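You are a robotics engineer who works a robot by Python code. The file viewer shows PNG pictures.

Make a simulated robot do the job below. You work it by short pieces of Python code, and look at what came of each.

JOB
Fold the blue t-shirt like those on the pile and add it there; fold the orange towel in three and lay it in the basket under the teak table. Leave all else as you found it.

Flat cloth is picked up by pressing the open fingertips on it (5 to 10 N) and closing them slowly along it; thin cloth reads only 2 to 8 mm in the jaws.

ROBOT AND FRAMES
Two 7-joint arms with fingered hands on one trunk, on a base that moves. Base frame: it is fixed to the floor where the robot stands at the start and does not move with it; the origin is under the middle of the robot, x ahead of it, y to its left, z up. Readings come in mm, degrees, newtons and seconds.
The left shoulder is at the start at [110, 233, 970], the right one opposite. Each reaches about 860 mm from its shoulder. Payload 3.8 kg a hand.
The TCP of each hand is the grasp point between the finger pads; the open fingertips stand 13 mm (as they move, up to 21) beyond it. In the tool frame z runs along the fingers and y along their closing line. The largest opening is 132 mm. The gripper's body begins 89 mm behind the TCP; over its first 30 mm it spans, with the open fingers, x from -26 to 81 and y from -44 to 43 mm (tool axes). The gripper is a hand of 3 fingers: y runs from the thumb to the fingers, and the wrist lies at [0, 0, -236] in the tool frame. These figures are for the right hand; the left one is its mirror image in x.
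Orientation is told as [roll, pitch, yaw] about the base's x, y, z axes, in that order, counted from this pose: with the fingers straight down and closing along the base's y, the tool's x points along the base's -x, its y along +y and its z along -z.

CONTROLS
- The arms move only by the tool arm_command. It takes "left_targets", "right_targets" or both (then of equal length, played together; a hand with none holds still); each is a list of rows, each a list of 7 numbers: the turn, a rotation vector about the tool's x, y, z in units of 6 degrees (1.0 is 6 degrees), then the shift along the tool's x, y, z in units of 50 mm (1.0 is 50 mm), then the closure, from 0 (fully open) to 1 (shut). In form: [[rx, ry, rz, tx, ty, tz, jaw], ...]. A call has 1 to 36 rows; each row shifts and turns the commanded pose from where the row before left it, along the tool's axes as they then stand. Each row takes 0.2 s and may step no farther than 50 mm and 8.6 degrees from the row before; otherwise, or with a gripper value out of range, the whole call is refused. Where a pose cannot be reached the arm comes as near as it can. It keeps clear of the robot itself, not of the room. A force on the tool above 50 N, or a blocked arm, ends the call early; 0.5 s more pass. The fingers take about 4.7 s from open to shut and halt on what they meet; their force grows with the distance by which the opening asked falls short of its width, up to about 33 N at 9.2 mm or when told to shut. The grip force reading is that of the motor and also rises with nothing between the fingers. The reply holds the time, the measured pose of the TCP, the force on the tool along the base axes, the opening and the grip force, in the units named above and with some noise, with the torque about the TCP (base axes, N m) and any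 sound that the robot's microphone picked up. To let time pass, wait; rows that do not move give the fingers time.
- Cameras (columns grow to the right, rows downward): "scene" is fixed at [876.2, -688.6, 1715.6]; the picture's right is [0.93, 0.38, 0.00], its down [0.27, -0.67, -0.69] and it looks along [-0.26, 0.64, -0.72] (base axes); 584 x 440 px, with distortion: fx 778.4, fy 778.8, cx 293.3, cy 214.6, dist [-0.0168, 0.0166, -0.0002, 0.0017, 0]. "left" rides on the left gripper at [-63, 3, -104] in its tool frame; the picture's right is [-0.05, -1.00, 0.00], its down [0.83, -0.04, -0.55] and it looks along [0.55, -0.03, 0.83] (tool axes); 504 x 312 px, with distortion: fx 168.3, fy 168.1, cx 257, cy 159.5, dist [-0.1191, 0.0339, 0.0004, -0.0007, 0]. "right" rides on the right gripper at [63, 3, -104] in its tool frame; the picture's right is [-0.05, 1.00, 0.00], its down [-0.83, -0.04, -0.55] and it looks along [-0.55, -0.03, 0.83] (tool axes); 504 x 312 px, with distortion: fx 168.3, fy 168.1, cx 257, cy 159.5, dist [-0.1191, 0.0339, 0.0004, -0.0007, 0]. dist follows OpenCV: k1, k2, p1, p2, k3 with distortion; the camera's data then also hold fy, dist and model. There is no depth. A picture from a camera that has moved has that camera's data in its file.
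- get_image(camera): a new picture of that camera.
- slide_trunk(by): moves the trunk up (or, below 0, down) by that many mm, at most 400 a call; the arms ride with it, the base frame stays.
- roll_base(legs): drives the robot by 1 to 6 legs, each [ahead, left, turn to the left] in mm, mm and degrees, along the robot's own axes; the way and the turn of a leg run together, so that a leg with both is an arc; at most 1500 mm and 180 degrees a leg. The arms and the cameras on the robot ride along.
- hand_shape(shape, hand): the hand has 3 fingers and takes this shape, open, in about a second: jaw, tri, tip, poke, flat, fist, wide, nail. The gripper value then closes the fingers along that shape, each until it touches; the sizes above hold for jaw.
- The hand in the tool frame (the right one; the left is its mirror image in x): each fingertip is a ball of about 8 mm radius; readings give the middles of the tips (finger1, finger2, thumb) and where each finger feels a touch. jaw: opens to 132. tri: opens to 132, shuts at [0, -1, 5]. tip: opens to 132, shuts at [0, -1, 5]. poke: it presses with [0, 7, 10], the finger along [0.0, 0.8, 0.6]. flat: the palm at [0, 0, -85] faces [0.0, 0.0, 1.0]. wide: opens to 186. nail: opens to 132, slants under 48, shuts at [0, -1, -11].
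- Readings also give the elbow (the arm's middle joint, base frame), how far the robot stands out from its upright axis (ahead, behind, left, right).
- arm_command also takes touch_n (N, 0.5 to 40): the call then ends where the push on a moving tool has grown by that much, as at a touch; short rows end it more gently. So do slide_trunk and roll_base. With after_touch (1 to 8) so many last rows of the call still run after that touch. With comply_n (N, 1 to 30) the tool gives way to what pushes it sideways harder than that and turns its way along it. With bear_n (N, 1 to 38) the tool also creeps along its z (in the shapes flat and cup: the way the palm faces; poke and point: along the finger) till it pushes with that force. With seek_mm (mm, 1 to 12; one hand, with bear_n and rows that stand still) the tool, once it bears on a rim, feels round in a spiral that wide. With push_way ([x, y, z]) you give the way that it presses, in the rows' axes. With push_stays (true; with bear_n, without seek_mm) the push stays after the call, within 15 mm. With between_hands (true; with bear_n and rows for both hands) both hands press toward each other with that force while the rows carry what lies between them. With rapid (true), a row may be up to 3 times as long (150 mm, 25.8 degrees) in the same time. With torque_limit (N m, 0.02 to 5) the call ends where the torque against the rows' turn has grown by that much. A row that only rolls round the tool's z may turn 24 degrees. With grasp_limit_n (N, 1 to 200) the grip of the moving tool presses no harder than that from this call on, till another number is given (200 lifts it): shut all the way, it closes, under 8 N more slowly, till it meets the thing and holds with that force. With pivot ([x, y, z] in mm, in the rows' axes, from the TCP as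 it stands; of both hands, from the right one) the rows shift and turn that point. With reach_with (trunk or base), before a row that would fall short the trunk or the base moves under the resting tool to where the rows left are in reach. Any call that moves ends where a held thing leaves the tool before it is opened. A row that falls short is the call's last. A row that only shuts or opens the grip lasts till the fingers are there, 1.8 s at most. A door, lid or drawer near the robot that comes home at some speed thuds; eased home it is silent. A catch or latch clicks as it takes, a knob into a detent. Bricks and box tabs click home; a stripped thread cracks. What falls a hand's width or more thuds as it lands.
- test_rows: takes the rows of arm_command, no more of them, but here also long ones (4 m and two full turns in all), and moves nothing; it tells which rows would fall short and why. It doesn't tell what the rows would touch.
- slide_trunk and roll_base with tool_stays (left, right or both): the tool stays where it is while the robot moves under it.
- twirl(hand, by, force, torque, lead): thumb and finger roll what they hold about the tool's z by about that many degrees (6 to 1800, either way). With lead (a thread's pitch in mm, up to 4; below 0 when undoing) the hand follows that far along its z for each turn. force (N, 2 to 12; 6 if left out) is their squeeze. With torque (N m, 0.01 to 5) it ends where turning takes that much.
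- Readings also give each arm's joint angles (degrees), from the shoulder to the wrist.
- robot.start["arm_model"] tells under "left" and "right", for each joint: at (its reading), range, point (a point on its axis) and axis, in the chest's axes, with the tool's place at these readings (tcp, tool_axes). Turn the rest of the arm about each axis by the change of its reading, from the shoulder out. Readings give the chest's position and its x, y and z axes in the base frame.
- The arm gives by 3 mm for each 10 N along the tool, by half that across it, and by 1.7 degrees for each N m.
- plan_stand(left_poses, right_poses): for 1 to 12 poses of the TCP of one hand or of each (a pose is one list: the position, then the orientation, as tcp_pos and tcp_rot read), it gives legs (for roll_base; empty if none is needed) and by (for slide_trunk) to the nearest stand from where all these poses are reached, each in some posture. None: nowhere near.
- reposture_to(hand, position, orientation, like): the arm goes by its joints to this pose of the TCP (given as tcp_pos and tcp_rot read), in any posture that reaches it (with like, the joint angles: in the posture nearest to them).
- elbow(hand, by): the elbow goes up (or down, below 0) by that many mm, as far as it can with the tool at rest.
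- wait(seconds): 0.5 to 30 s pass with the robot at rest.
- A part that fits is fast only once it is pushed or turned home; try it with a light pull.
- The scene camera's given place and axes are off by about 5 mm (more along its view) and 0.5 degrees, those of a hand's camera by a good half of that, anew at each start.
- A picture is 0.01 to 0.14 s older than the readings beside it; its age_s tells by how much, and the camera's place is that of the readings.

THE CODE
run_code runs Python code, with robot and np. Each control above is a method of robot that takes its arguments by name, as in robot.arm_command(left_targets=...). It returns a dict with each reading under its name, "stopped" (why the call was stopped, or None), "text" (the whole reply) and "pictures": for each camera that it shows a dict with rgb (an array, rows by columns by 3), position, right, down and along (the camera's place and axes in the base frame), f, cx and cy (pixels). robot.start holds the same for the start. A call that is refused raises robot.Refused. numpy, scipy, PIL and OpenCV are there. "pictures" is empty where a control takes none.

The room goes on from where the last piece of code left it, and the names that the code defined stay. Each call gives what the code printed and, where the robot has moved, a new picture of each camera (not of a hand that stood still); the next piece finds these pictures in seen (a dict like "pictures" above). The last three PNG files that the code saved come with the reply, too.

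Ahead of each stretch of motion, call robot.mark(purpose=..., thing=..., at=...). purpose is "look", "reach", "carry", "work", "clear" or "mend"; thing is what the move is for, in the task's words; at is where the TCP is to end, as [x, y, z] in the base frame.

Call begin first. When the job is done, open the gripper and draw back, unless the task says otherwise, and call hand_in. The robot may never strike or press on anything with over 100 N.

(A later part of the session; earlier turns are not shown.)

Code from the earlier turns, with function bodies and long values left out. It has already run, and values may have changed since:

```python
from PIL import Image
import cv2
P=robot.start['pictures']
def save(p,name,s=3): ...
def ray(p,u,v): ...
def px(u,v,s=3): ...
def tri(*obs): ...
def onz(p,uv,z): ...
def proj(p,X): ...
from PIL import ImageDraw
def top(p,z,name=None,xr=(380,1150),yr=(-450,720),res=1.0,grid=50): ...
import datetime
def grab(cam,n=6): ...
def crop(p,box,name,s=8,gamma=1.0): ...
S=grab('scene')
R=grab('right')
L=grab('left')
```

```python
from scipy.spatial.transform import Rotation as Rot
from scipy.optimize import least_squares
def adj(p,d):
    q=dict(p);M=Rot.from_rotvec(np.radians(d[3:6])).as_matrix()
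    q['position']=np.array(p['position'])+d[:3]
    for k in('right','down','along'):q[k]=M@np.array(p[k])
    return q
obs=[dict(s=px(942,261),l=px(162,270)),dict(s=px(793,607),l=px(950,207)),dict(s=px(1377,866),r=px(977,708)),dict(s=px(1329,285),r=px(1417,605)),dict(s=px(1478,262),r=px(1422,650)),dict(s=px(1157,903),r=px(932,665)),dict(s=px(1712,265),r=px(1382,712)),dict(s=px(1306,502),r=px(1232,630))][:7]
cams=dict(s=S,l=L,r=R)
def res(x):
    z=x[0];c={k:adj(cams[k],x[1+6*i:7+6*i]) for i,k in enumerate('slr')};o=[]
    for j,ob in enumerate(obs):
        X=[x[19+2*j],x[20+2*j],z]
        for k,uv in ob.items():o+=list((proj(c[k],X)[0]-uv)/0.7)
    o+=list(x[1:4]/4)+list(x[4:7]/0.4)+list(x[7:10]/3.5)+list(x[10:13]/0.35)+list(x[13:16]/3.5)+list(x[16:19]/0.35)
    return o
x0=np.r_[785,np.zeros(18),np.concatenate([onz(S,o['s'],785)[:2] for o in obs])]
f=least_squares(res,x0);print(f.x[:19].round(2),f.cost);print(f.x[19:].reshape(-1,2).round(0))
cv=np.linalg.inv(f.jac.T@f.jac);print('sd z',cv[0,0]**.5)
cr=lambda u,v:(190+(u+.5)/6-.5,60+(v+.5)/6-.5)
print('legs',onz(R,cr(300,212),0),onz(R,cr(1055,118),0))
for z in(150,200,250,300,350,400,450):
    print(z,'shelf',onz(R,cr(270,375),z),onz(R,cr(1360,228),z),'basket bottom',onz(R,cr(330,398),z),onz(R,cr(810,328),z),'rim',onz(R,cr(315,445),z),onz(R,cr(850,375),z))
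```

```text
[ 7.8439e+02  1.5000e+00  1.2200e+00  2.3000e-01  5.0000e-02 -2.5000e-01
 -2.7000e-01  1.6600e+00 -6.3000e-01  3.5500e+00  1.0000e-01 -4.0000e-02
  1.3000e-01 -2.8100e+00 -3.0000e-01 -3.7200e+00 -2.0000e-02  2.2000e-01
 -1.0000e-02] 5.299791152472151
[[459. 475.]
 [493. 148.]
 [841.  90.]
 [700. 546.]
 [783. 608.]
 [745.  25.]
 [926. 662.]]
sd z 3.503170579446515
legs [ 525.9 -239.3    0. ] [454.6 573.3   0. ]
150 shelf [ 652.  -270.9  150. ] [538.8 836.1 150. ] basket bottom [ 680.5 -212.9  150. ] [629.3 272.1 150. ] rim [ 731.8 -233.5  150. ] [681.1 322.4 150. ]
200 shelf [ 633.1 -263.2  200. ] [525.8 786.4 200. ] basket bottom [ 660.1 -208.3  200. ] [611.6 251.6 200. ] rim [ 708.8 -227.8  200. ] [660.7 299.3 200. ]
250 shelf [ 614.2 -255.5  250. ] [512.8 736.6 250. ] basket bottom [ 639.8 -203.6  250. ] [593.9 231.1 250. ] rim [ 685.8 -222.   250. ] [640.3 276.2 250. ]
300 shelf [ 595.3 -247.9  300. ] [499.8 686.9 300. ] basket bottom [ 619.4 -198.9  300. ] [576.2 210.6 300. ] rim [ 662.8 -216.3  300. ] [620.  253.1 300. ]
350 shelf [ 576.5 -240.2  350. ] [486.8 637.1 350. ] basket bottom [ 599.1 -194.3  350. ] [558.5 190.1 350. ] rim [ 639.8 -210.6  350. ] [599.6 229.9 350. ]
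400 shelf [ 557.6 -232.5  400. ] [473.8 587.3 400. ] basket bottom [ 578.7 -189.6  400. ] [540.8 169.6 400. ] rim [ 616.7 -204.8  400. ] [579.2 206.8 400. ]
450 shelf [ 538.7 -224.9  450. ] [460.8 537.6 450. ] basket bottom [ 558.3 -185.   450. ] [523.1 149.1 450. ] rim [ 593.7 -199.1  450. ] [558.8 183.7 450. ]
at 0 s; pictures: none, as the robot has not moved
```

```python
dS=f.x[1:7].copy()
ZT=783.0
YAW=5.93
O=np.array([476.0,311.5,0]);eu=np.array([np.cos(np.radians(YAW)),np.sin(np.radians(YAW)),0]);ev=np.array([-eu[1],eu[0],0]);ez=np.array([0,0,1.])
def W(u,v,h=0): return O+u*eu+v*ev+(ZT+h)*ez
def UV(X):
    d=np.asarray(X,float)-O;return np.array([d@eu,d@ev,d[2]-ZT]).round(1)
def topv(p,h=0,name=None,ur=(-80,520),vr=(-640,340),res=0.65,grid=50,gamma=0.8,pts=()):
    us=np.arange(ur[1],ur[0],-res);vs=np.arange(vr[1],vr[0],-res)
    U,V=np.meshgrid(us,vs,indexing='ij')
    X=O+U.reshape(-1,1)*eu+V.reshape(-1,1)*ev+(ZT+h)*ez
    uv=proj(p,X).astype(np.float32)
    src=((np.asarray(p['rgb'])/255.)**gamma*255).astype(np.uint8)
    im=cv2.remap(src,uv[:,0].reshape(U.shape),uv[:,1].reshape(U.shape),cv2.INTER_CUBIC)
    I=Image.fromarray(im);d=ImageDraw.Draw(I,'RGBA')
    if grid:
        for x in range(int(np.ceil(ur[0]/grid))*grid,ur[1],grid):
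            r=(ur[1]-x)/res;d.line([(0,r),(I.width,r)],fill=(255,255,255,80 if x%100==0 else 30));d.text((2,r-11),str(x),fill=(255,255,0,255))
        for y in range(int(np.ceil(vr[0]/grid))*grid,vr[1],grid):
            c=(vr[1]-y)/res;d.line([(c,0),(c,I.height)],fill=(255,255,255,80 if y%100==0 else 30));d.text((c+2,2),str(y),fill=(255,255,0,255))
    for q in pts:
        r=(ur[1]-q[0])/res;c=(vr[1]-q[1])/res;d.ellipse([c-4,r-4,c+4,r+4],outline=(255,0,0,255),width=2)
    if name:I.save(name)
    return I
def SC(n=3): return adj(grab('scene',n),dS)
Sa=adj(S,dS)
topv(Sa,1,'t1.png');topv(Sa,35,'t2.png',ur=(-50,300),vr=(-480,-180),res=0.35)
def pose(u,v,h,rpy=(0,0,0)): return list(W(u,v,h))+[rpy[0],rpy[1],rpy[2]+YAW]
lp=[pose(390,90,13),pose(390,-80,190),pose(390,-90,13),pose(390,80,190)]
rp=[pose(25,90,13),pose(25,-80,190),pose(25,-90,13),pose(25,80,190)]
print(robot.plan_stand(left_poses=lp,right_poses=rp))
print(robot.plan_stand(left_poses=rp,right_poses=lp))
print(robot.plan_stand(left_poses=lp[:2],right_poses=rp[:2]))
```

```text
{'stopped': None, 'text': 'legs: [[225.0, 300.0, 0.0], [0.0, 0.0, -15.0]]\nby: 100.0', 'legs': [[225.0, 300.0, 0.0], [0.0, 0.0, -15.0]], 'by': 100.0, 'pictures': {}}
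{'stopped': None, 'text': 'legs: [[300.0, 150.0, 0.0], [0.0, 0.0, 60.0]]\nby: 200.0', 'legs': [[300.0, 150.0, 0.0], [0.0, 0.0, 60.0]], 'by': 200.0, 'pictures': {}}
{'stopped': None, 'text': 'legs: [[300.0, 150.0, 0.0]]\nby: 100.0', 'legs': [[300.0, 150.0, 0.0]], 'by': 100.0, 'pictures': {}}
at 0 s; pictures: scene, t1.png, t2.png
```

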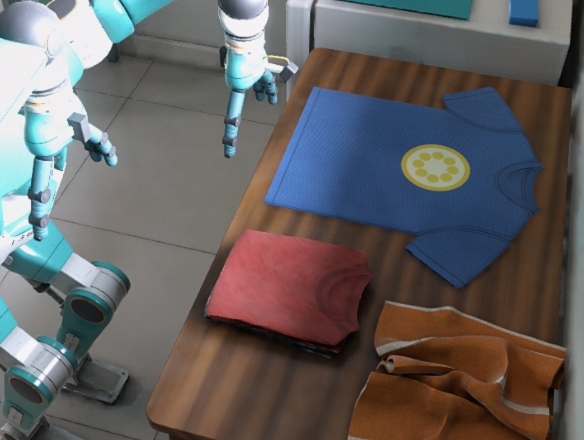

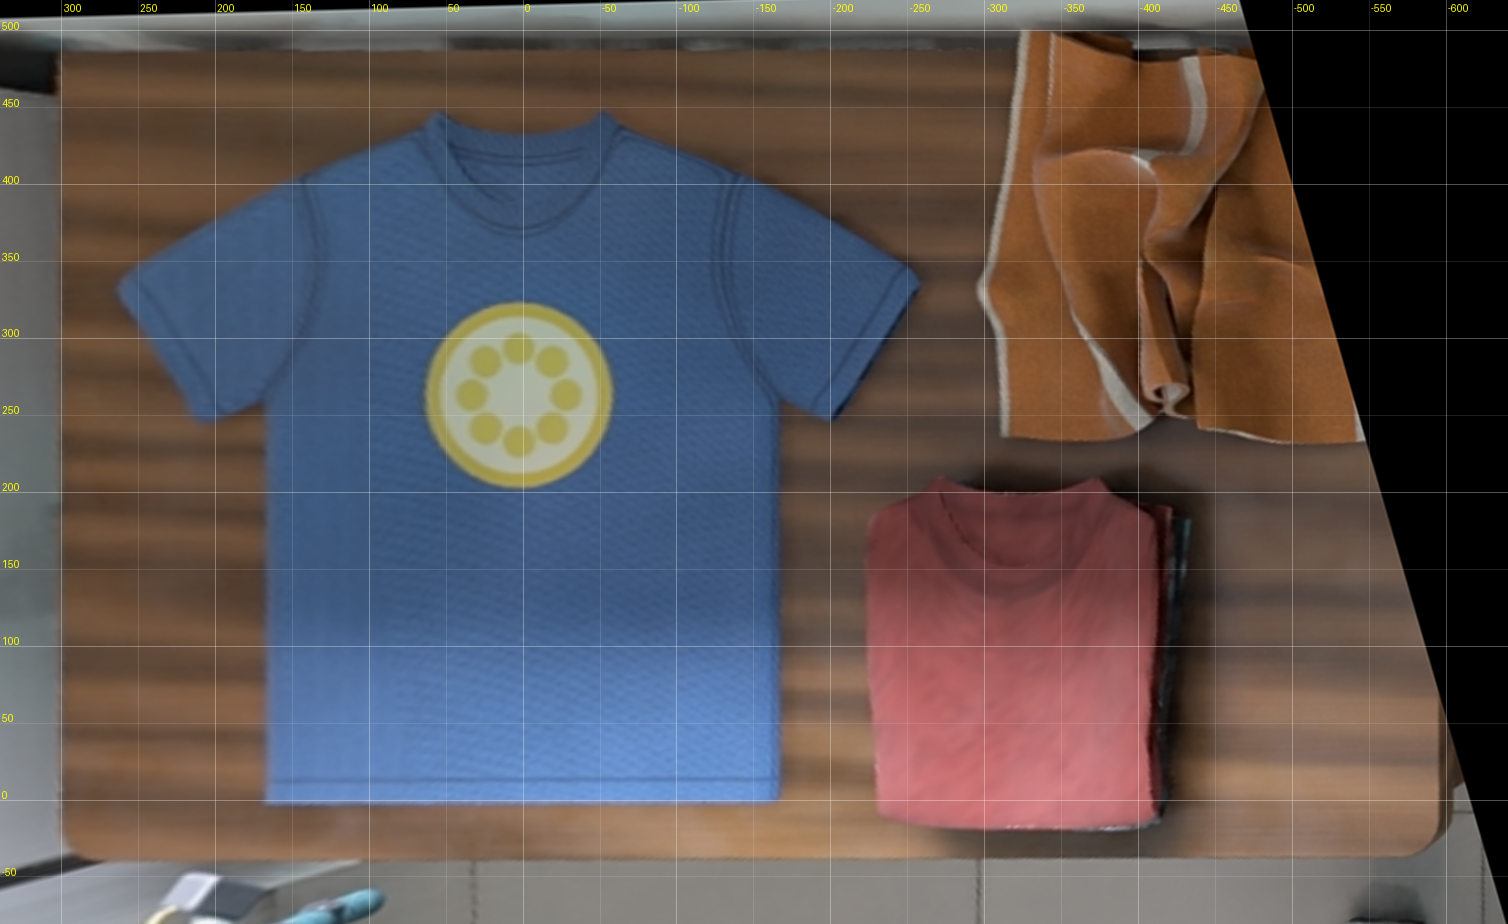

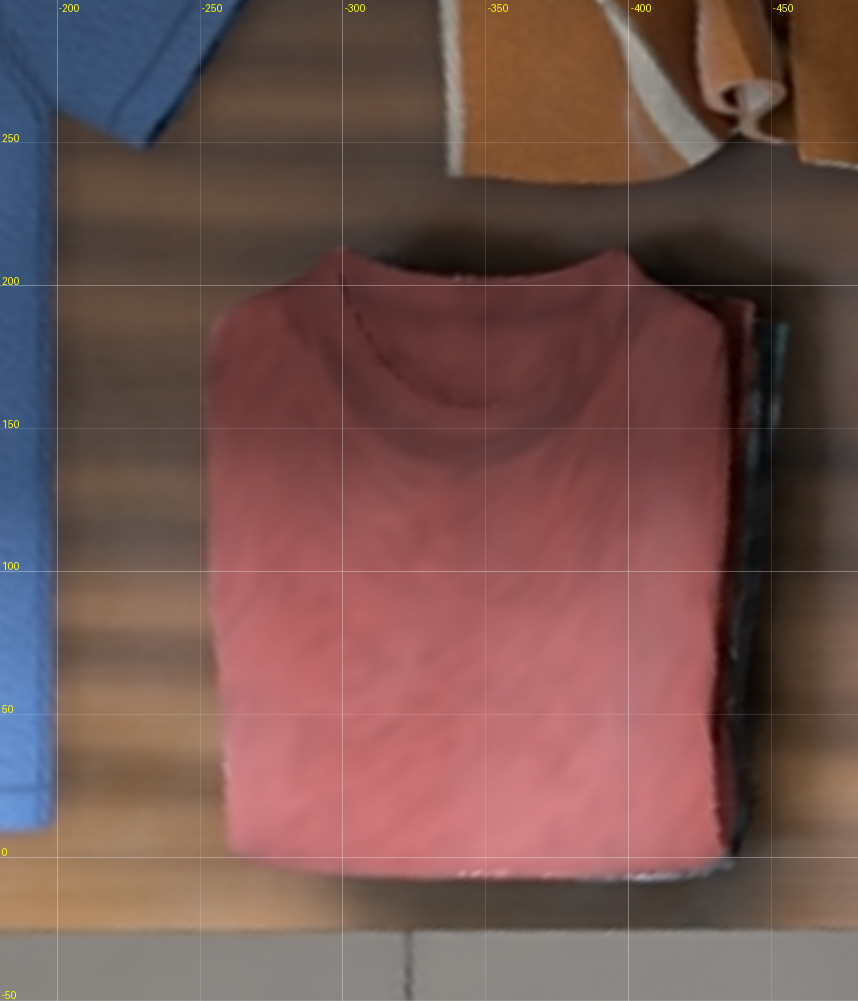

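```python
print('knee',tri((Sa,px(325,860)),(L,px(843,478))))
print('knee R',tri((Sa,px(150,1090)),(L,px(985,480))))
def onv(p,uv,v):
    o,d=ray(p,*uv);t=(v-(o-O)@ev)/(d@ev);return UV(o+t*d)
print('washer top edge',onv(Sa,px(950,5),325),onv(Sa,px(1705,135),325),onv(Sa,px(862,5),325))
R0m=np.diag([-1.,1,-1])
def Rm(rpy): return Rot.from_euler('xyz',rpy,degrees=True).as_matrix()@R0m
def rpy(M): return Rot.from_matrix(M@R0m.T).as_euler('xyz',degrees=True)
AM=robot.start['arm_model']
def fk(hand,q):
    m=AM[hand];T=np.eye(4);pts=[]
    for i in range(7):
        a=np.array(m['axis'][i]);a=a/np.linalg.norm(a);p=np.array(m['point'][i])
        pts.append(T[:3,:3]@p+T[:3,3])
        M=Rot.from_rotvec(a*np.radians(q[i]-m['at'][i])).as_matrix()
        A=np.eye(4);A[:3,:3]=M;A[:3,3]=p-M@p;T=T@A
    return T[:3,:3]@np.array(m['tcp'])+T[:3,3],T[:3,:3]@np.array(m['tool_axes']).T,np.array(pts)
st=robot.start
C=np.array(st['chest axes']).T;cp=np.array(st['chest position'])
for h in('left','right'):
    p,M,pts=fk(h,st[h+'_joint angles']);print(h,(C@p+cp).round(1),rpy(C@M).round(1));print((pts@C.T+cp).round(0))
    print(np.linalg.norm(pts[3]-pts[1]),np.linalg.norm(pts[5]-pts[3]))
print(st['text'])
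```

```text
knee (array([146.2, 106.7, 443.9]), [3.9, 3.9])
knee R (array([138.2, -92.8, 430.9]), [0.8, 0.8])
washer top edge [-40.  325.   91.3] [458.4 325.   82.4] [-101.9  325.    80.8]
left [440.7 214.6 886.5] [-0.1  0.3 -0.3]
[[  79.  174.  950.]
 [ 110.  232.  969.]
 [ 160.  310.  997.]
 [ 301.  473. 1070.]
 [ 362.  399. 1095.]
 [ 442.  215. 1123.]
 [ 442.  215. 1068.]]
323.74851153296004 299.1797118789977
right [ 350.8 -126.6 1009.6] [ 0.4 -0.1 -0.2]
[[  79. -174.  950.]
 [ 107. -231.  976.]
 [ 167. -291. 1022.]
 [ 319. -408. 1145.]
 [ 343. -323. 1191.]
 [ 350. -128. 1246.]
 [ 350. -128. 1191.]]
323.7787508034625 299.0648417870497
clock: 0.0
left_tcp_pos: [440.6, 214.9, 886.4]
left_tcp_rot: [-0.1, 0.4, -0.3]
left_ft_force: [0.0, 0.0, 0.0]
left_torque: [0.0, 0.0, 0.0]
left_width: 131.8
left_gripper_force: 0.1
left_shape: jaw
left_fingertips: [[-12.0, 74.3, 4.8], [12.0, 73.7, 4.7], [0.0, -75.1, 3.7]]
left_joint angles: [135.6, 84.7, -74.1, 118.9, -65.8, 97.9, -23.6]
left_elbow: [300.9, 473.0, 1070.2]
right_tcp_pos: [351.0, -126.3, 1009.4]
right_tcp_rot: [0.4, -0.1, -0.2]
right_ft_force: [0.0, 0.0, 0.0]
right_torque: [0.0, 0.0, 0.0]
right_width: 131.8
right_gripper_force: 0.0
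right_shape: jaw
right_fingertips: [[11.8, 73.7, 4.8], [-11.9, 74.4, 5.4], [0.4, -74.7, 3.6]]
right_joint angles: [155.9, 71.5, -68.7, 116.3, 133.7, -105.3, -2.0]
right_elbow: [319.0, -408.0, 1146.0]
trunk travel left (down, up): [-257.0, 225.0]
robot x, y, heading: [-0.5, -0.4, 0.1]
stands out: [530.0, 300.0, 540.0, 480.0]
chest position: [62.3, -0.1, 961.4]
chest axes: [[0.8195, 0.0, -0.573], [0.0, 1.0, 0.0], [0.573, 0.0, 0.8195]]
at 0 s; pictures: none, as the robot has not moved
```

```python
last=robot.start
def show(r,full=False):
    global last
    last=r
    print('t',r['clock'],'stopped',r['stopped'])
    for h in('left','right'):
        if h+'_tcp_pos' in r:
            e=np.array(r[h+'_tcp_rot'])
            print(h,'uvh',UV(r[h+'_tcp_pos']),'rot',e,'F',r[h+'_ft_force'],'w',r[h+'_width'],'gf',r[h+'_gripper_force'],'q',r[h+'_joint angles'],'elb',UV(r[h+'_elbow']))
    if full:print(r['text'])
    else:
        std=('clock','left_tcp','right_tcp','left_ft_force:','right_ft_force:','left_torque','right_torque','left_width','right_width','left_gripper','right_gripper','left_shape','right_shape','left_joint','right_joint','left_elbow','right_elbow','stands out','chest axes')
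        print(' | '.join(l for l in r['text'].split('\n') if not l.startswith(std)))
    return r
robot.mark(purpose='reach',thing='blue t-shirt',at=list(W(390,90,60)))
r=show(robot.slide_trunk(by=100))
r=show(robot.roll_base(legs=[[178,296,-15]]),True)
```

```text
t 1.8 stopped None
left uvh [-45.  -92.3 202.5] rot [-0.1  0.1 -0.2] F [0.4, -0.3, 0.4] w 131.8 gf 0.0 q [104.8, 73.5, -41.8, 114.5, -73.2, 112.8, -20.2] elb [-138.8  163.6  315. ]
right uvh [-169.  -422.5  325.6] rot [ 0.4  0.  -0.2] F [-0.1, 0.1, 0.4] w 131.8 gf 0.0 q [133.9, 64.0, -48.9, 112.7, 128.4, -115.0, 3.2] elb [-205.6 -683.9  418.1]
left_fingertips: [[-12.0, 74.3, 4.8], [12.0, 73.7, 4.7], [0.0, -75.1, 3.7]] | right_fingertips: [[11.8, 73.7, 4.8], [-11.9, 74.4, 5.4], [0.4, -74.7, 3.6]] | trunk travel left (down, up): [-357.0, 125.0] | robot x, y, heading: [-0.4, -0.4, 0.1] | chest position: [45.3, -0.0, 1056.2]
t 5.0 stopped None
left uvh [224.5  25.2 203.9] rot [ -0.2   0.4 -15.5] F [0.3, 0.2, -0.2] w 131.8 gf 0.0 q [105.0, 73.4, -41.9, 114.0, -72.8, 113.0, -20.3] elb [202.9 297.2 316.1]
right uvh [  17.1 -260.1  326.8] rot [  0.4  -0.1 -15.5] F [-0.1, -0.1, 0.0] w 131.8 gf 0.1 q [134.1, 63.9, -48.9, 112.6, 128.5, -115.1, 3.3] elb [ -86.2 -501.1  418. ]
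clock: 5.0
left_tcp_pos: [696.7, 359.8, 986.9]
left_tcp_rot: [-0.2, 0.4, -15.5]
left_ft_force: [0.3, 0.2, -0.2]
left_torque: [-0.03, 0.05, -0.01]
left_width: 131.8
left_gripper_force: 0.0
left_shape: jaw
left_fingertips: [[-12.0, 74.3, 4.8], [12.0, 73.7, 4.7], [0.0, -75.1, 3.7]]
left_joint angles: [105.0, 73.4, -41.9, 114.0, -72.8, 113.0, -20.3]
left_elbow: [647.1, 628.1, 1099.1]
right_tcp_pos: [519.9, 54.6, 1109.8]
right_tcp_rot: [0.4, -0.1, -15.5]
right_ft_force: [-0.1, -0.1, 0.0]
right_torque: [0.02, -0.01, -0.01]
right_width: 131.8
right_gripper_force: 0.1
right_shape: jaw
right_fingertips: [[11.8, 73.7, 4.8], [-11.9, 74.4, 5.4], [0.4, -74.7, 3.6]]
right_joint angles: [134.1, 63.9, -48.9, 112.6, 128.5, -115.1, 3.3]
right_elbow: [442.0, -195.8, 1201.0]
trunk travel left (down, up): [-357.0, 124.0]
robot x, y, heading: [219.0, 267.5, -15.0]
stands out: [530.0, 280.0, 530.0, 460.0]
chest position: [258.6, 257.0, 1056.0]
chest axes: [[0.8483, -0.2318, -0.4761], [0.2638, 0.9646, 0.0006], [0.4591, -0.1261, 0.8794]]
at 5 s; pictures: scene, right, left
```

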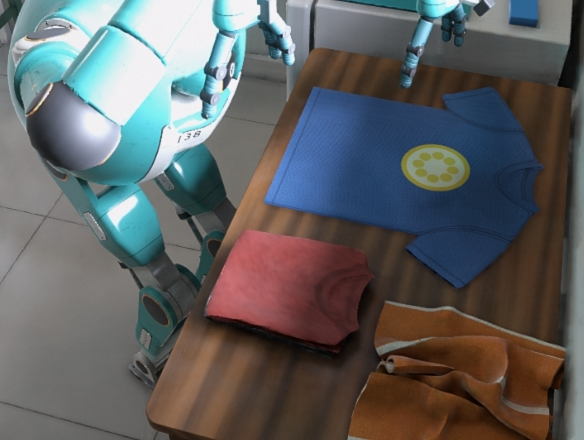

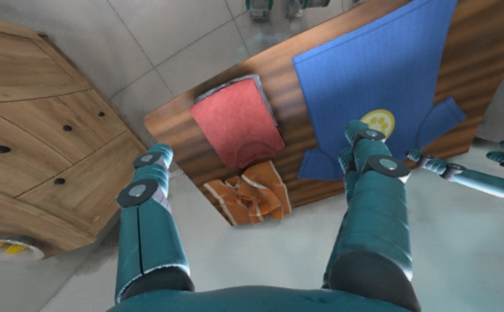

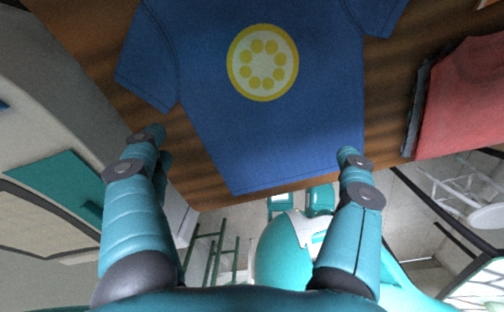

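```python
from scipy.spatial.transform import Slerp
from scipy.interpolate import PchipInterpolator
def cur(h): return np.array(last[h+'_tcp_pos'],float),Rm(last[h+'_tcp_rot'])
def ori(roll=0,pitch=0,yaw=0):
    # yaw about the hand's own axis first, then tilts about the table's u (roll) and v (pitch)
    T=Rot.from_euler('z',YAW,degrees=True).as_matrix()
    return T@Rot.from_euler('xy',[roll,pitch],degrees=True).as_matrix()@Rot.from_euler('z',yaw,degrees=True).as_matrix()@R0m
JAW={'left':0.0,'right':0.0}
def path(h,wps,n,ease=True,start=None,ts=None):
    # wps: list of (pos,R,jaw); gives n poses on a smooth curve
    p0,M0=cur(h) if start is None else start[:2]
    j0=JAW[h] if start is None else start[2]
    Ps=np.array([p0]+[w[0] for w in wps]);Ms=[M0]+[w[1] for w in wps];Js=np.array([j0]+[w[2] for w in wps],float)
    if ts is None:
        d=[max(np.linalg.norm(Ps[i+1]-Ps[i]),4*np.degrees(Rot.from_matrix(Ms[i].T@Ms[i+1]).magnitude()),1e-3) for i in range(len(wps))]
        ts=np.r_[0,np.cumsum(d)]
    ts=np.array(ts,float);ts=ts/ts[-1]
    s=np.arange(1,n+1)/n
    if ease:s=0.5*s+0.5*(3*s*s-2*s**3)
    s=np.clip(s,0,1)
    Pp=PchipInterpolator(ts,Ps)(s) if len(wps)>1 else Ps[0]+s[:,None]*(Ps[1]-Ps[0])
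    Mm=Slerp(ts,Rot.from_matrix(Ms))(s).as_matrix();Jj=np.interp(s,ts,Js)
    return [(p0,M0,j0)]+[(Pp[i],Mm[i],Jj[i]) for i in range(n)]
def rows(ps):
    out=[]
    for a,b in zip(ps[:-1],ps[1:]):
        rv=np.degrees(Rot.from_matrix(a[1].T@b[1]).as_rotvec())/6;t=a[1].T@(b[0]-a[0])/50
        out.append([float(x) for x in list(rv)+list(t)+[min(1,max(0,b[2]))]])
    return out
def go(l=None,r=None,test=False,**kw):
    a={}
    if l is not None:a['left_targets']=rows(l)
    if r is not None:a['right_targets']=rows(r)
    if test:
        x=robot.test_rows(**a);print(x['text']);return x
    x=robot.arm_command(**a,**kw)
    if l is not None:JAW['left']=l[-1][2]
    if r is not None:JAW['right']=r[-1][2]
    return show(x)
def jw(mm): return 1-mm/132.
topv(seen['left'],1,'t1.png');topv(seen['right'],1,'t2.png')
def sidewps(u,sgn,tilt):
    pts=[(0,15),(60,80),(172,178),(120,143),(75,77),(18,38),(8,20)]
    return [(W(u,sgn*(90-d),h),ori(roll=-sgn*tilt*min(1,i/3)),1) for i,(d,h) in enumerate(pts)]
for tl in(0,25):
    print('tilt',tl,ori(roll=-tl)[:,2]@ev)
    go(path('left',sidewps(390,1,tl),30),path('right',sidewps(25,1,tl),30),test=True)
    go(path('left',sidewps(390,-1,tl),30),path('right',sidewps(25,-1,tl),30),test=True)
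```

```text
tilt 0 0.0
every row is in reach
left fingertips at the last pose, as now bent (base frame): [[860.0, 509.0, 797.0], [836.0, 506.0, 797.0], [863.0, 359.0, 798.0]]
right fingertips at the last pose, as now bent (base frame): [[474.0, 468.0, 797.0], [497.0, 471.0, 797.0], [501.0, 321.0, 799.0]]
every row is in reach
left fingertips at the last pose, as now bent (base frame): [[877.0, 346.0, 798.0], [853.0, 343.0, 798.0], [880.0, 196.0, 799.0]]
right fingertips at the last pose, as now bent (base frame): [[491.0, 305.0, 797.0], [515.0, 307.0, 797.0], [518.0, 158.0, 799.0]]
tilt 25 -0.4226182617406995
every row is in reach
left fingertips at the last pose, as now bent (base frame): [[861.0, 499.0, 767.0], [837.0, 497.0, 767.0], [863.0, 364.0, 831.0]]
right fingertips at the last pose, as now bent (base frame): [[475.0, 459.0, 767.0], [498.0, 462.0, 767.0], [500.0, 327.0, 831.0]]
every row is in reach
left fingertips at the last pose, as now bent (base frame): [[878.0, 341.0, 830.0], [854.0, 338.0, 830.0], [880.0, 205.0, 768.0]]
right fingertips at the last pose, as now bent (base frame): [[491.0, 300.0, 829.0], [515.0, 303.0, 829.0], [517.0, 167.0, 767.0]]
at 5 s; pictures: scene, t1.png, t2.png
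```

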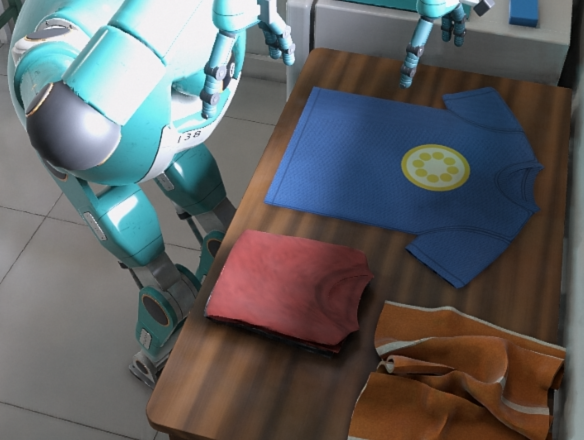

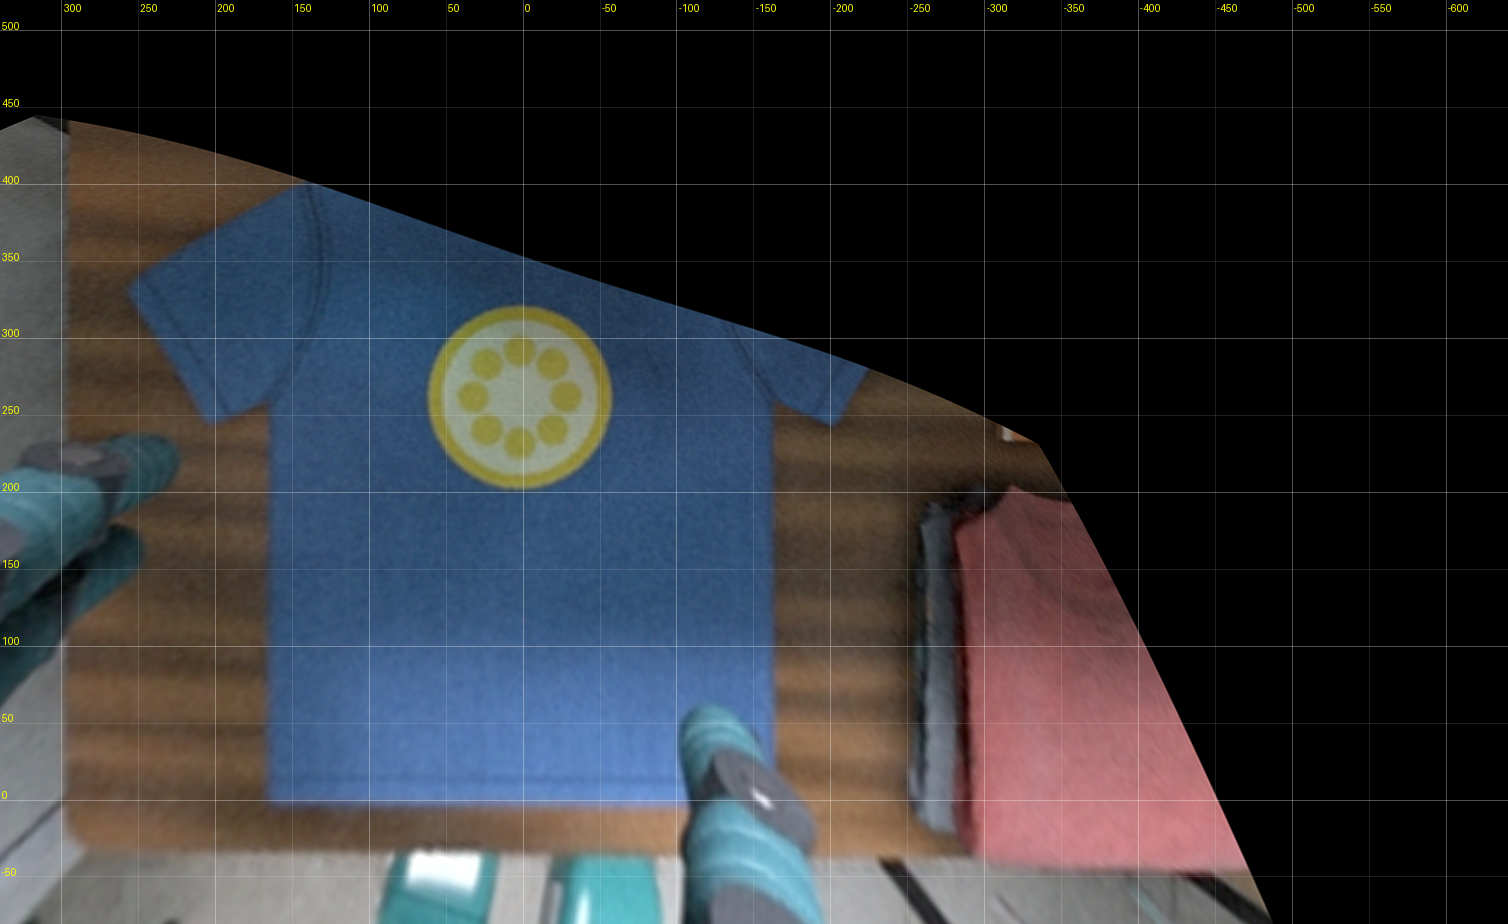

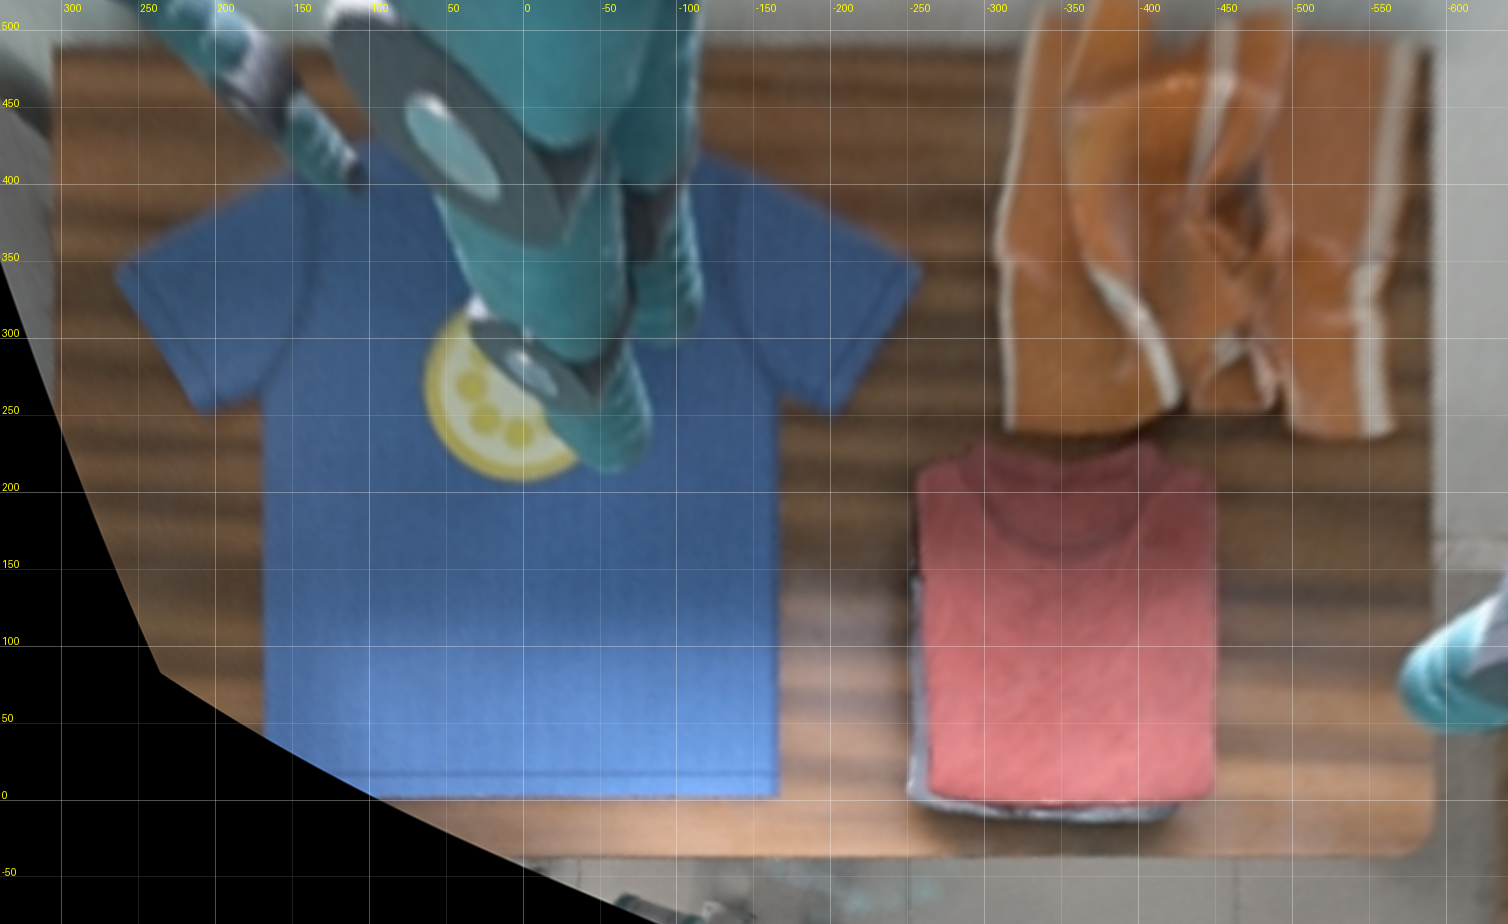

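```python
robot.mark(purpose='reach',thing='blue t-shirt',at=list(W(390,90,20)))
j=jw(55)
l=path('left',[(W(375,85,80),ori(),j*0.8),(W(390,90,32),ori(),j)],15)
r=path('right',[(W(25,40,110),ori(),j*0.8),(W(27,90,32),ori(),j)],15)
x=go(l,r)
```

```text
t 8.5 stopped None
left uvh [390.7  91.2  31.1] rot [0.1 0.  6. ] F [0.2, 0.0, 0.4] w 51.0 gf 0.1 q [93.1, 75.0, -60.1, 87.0, -90.6, 89.7, -34.8] elb [195.9 318.  268.8]
right uvh [28.1 89.8 30.8] rot [0.  0.2 5.8] F [-0.2, 0.0, 0.1] w 49.3 gf 0.2 q [133.9, 1.5, -83.9, 96.0, 98.3, -76.7, 10.4] elb [  52.5 -201.1  332.1]
left_fingertips: [[-12.5, 34.0, 5.1], [11.8, 33.7, 5.6], [-0.2, -33.8, 4.2]] | right_fingertips: [[12.4, 32.1, 5.6], [-12.4, 32.4, 4.5], [0.2, -33.3, 3.5]] | left joints allow a turn about the tool's z of: [130.0, -200.0] | right joints allow a turn about the tool's z of: [180.0, -180.0] | trunk travel left (down, up): [-357.0, 124.0] | robot x, y, heading: [219.3, 267.8, -15.0] | chest position: [259.5, 257.7, 1056.5]
at 8 s; pictures: scene, right, left
```

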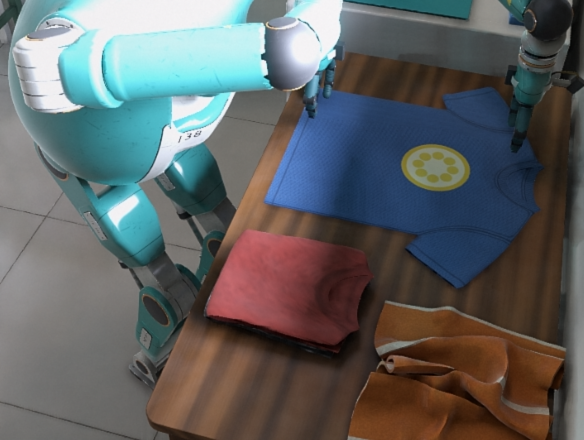

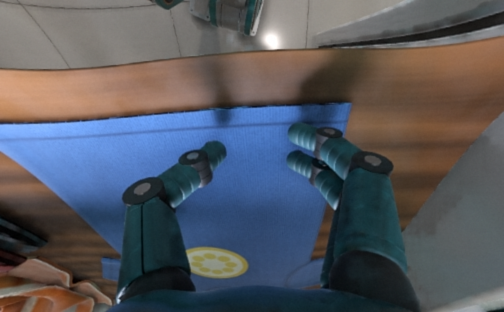

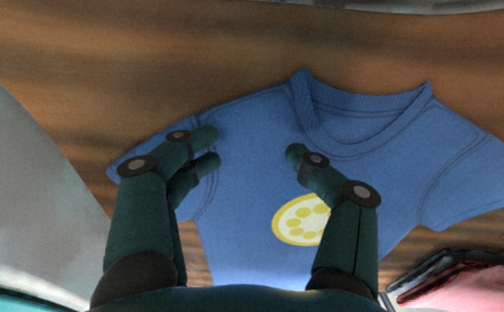

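```python
def tips(h):
    p,M=cur(h);return [UV(p+M@np.array(t)) for t in last[h+'_fingertips']]
topv(seen['left'],3,'t1.png',ur=(280,480),vr=(-80,280),res=0.35,pts=tips('left'));topv(seen['right'],3,'t2.png',ur=(-60,140),vr=(-80,280),res=0.35,pts=tips('right'))
def still(h,n,jaw=None,dz=0):
    j0=JAW[h];j1=j0 if jaw is None else jaw
    return [[0,0,0,0,0,dz/n/50,float(j0+(j1-j0)*(i+1)/n)] for i in range(n)]
def raw(l=None,r=None,**kw):
    a={}
    if l is not None:a['left_targets']=l
    if r is not None:a['right_targets']=r
    x=robot.arm_command(**a,**kw)
    if l is not None:JAW['left']=l[-1][6]
    if r is not None:JAW['right']=r[-1][6]
    return show(x)
x=raw(still('left',3,dz=9)+still('left',5),still('right',3,dz=9)+still('right',5),bear_n=7)
```

```text
t 10.5 stopped None
left uvh [390.5  90.7   8. ] rot [ 0.2 -0.2  6. ] F [0.2, 0.4, 6.6] w 54.4 gf 0.0 q [91.0, 74.0, -60.8, 86.7, -92.0, 87.3, -34.7] elb [196.7 316.9 258.8]
right uvh [28.  90.7 14.6] rot [0.2 0.  5.7] F [0.6, -0.9, 8.0] w 54.9 gf 0.1 q [132.4, 0.7, -85.5, 95.7, 96.5, -75.4, 10.8] elb [  52.8 -199.   321.1]
left_mean force: [0.4, 0.22, 3.84] | left_fingertips: [[-12.0, 35.3, 4.9], [11.8, 34.9, 4.7], [0.7, -36.6, 3.8]] | right_mean force: [0.3, -0.37, 6.84] | right_fingertips: [[11.8, 35.3, 4.5], [-11.2, 35.2, 4.9], [-0.3, -36.6, 4.0]] | left joints allow a turn about the tool's z of: [130.0, -200.0] | right joints allow a turn about the tool's z of: [180.0, -180.0] | trunk travel left (down, up): [-357.0, 124.0] | robot x, y, heading: [219.3, 267.7, -15.0] | chest position: [258.8, 257.2, 1056.7]
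at 11 s; pictures: scene, right, left, t1.png, t2.png
```

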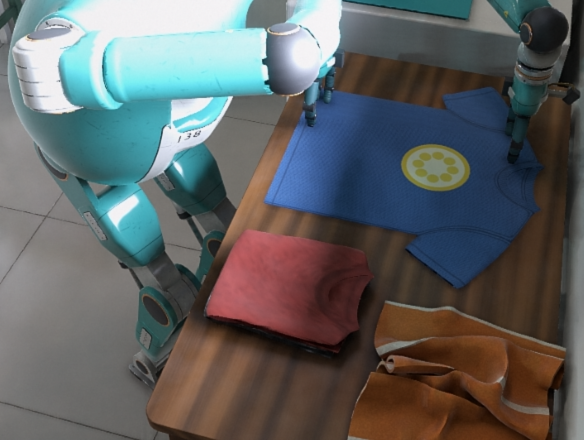

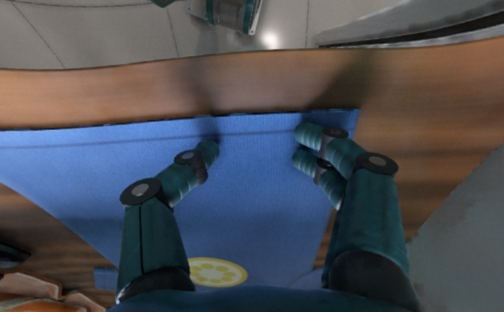

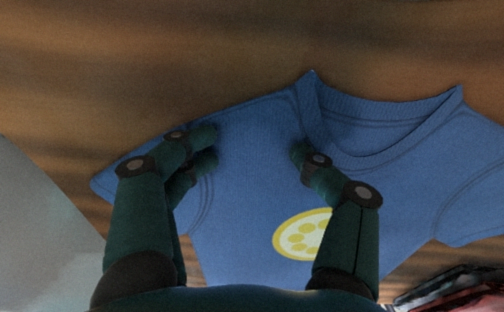

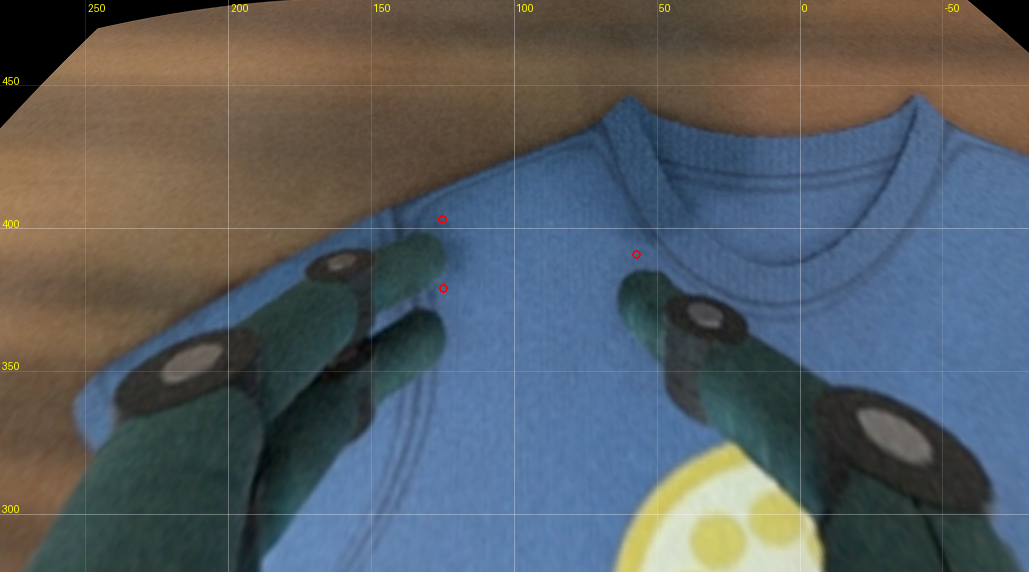

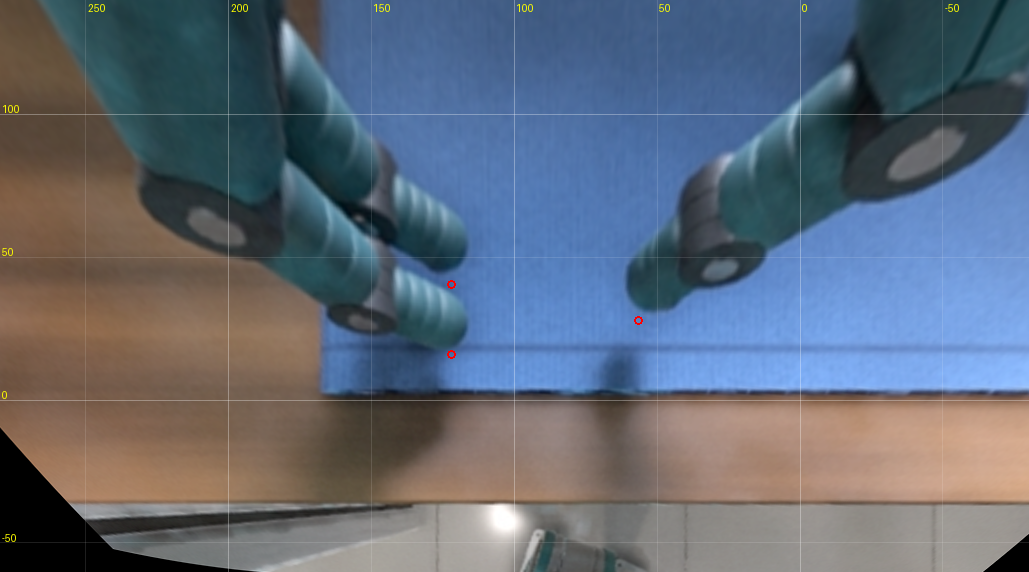

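```python
def closing(h,n=12,hold=2):
    return still(h,n,jaw=1.0)+[[0,0,0,0,0,0,1.0]]*hold
x=raw(closing('left'),closing('right'),bear_n=7)
def views(s=3):
    for k in seen: save(seen[k],k+'.png',s)
```

```text
t 17.1 stopped None
left uvh [390.1  90.7   5.8] rot [ 0.1 -0.2  6. ] F [0.1, 1.2, 6.8] w 11.5 gf 33.5 q [90.8, 74.0, -60.7, 86.8, -92.2, 87.1, -34.6] elb [196.7 317.  258. ]
right uvh [27.9 90.6 12.2] rot [0.2 0.  5.8] F [0.1, 0.9, 7.3] w 7.4 gf 32.7 q [132.0, 0.5, -85.7, 95.7, 96.0, -75.5, 10.9] elb [  53.7 -198.9  319. ]
left_mean force: [-0.03, 0.52, 6.76] | left_fingertips: [[-11.2, 9.4, 4.0], [12.1, 9.4, 2.4], [0.0, -8.2, -0.1]] | right_mean force: [0.3, 0.26, 6.72] | right_fingertips: [[12.1, 7.2, 3.4], [-12.3, 7.0, 3.0], [0.0, -5.1, 0.9]] | left joints allow a turn about the tool's z of: [130.0, -200.0] | right joints allow a turn about the tool's z of: [160.0, -180.0] | trunk travel left (down, up): [-357.0, 124.0] | robot x, y, heading: [219.3, 267.8, -15.0] | chest position: [258.8, 257.5, 1056.7]
at 17 s; pictures: scene, right, left
```

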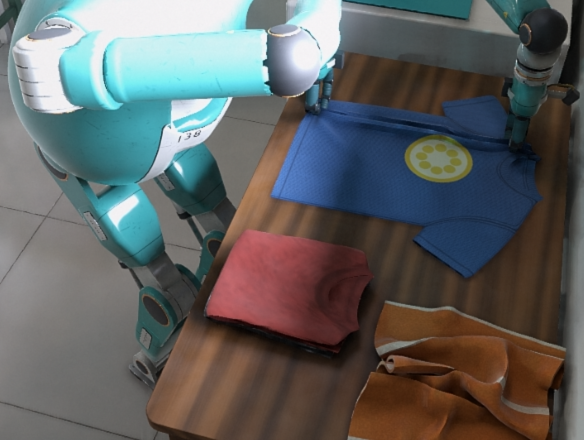

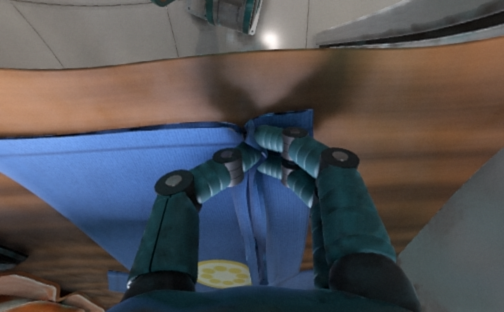

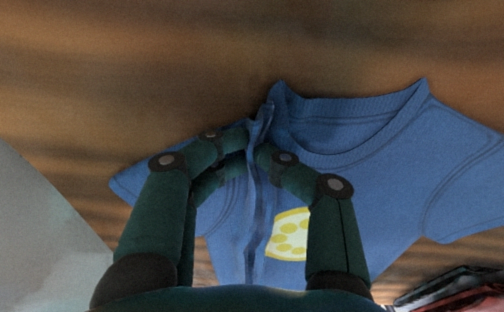

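```python
Sx=SC();Rx=grab('right',3);Lx=grab('left',3)
topv(Sx,1,'t1.png',vr=(-330,320),res=0.55)
crop(Rx,(150,80,380,290),'b.png',5,0.8);crop(Lx,(150,50,380,290),'c.png',5,0.6)
```

```text
at 17 s; pictures: t1.png, b.png, c.png
```

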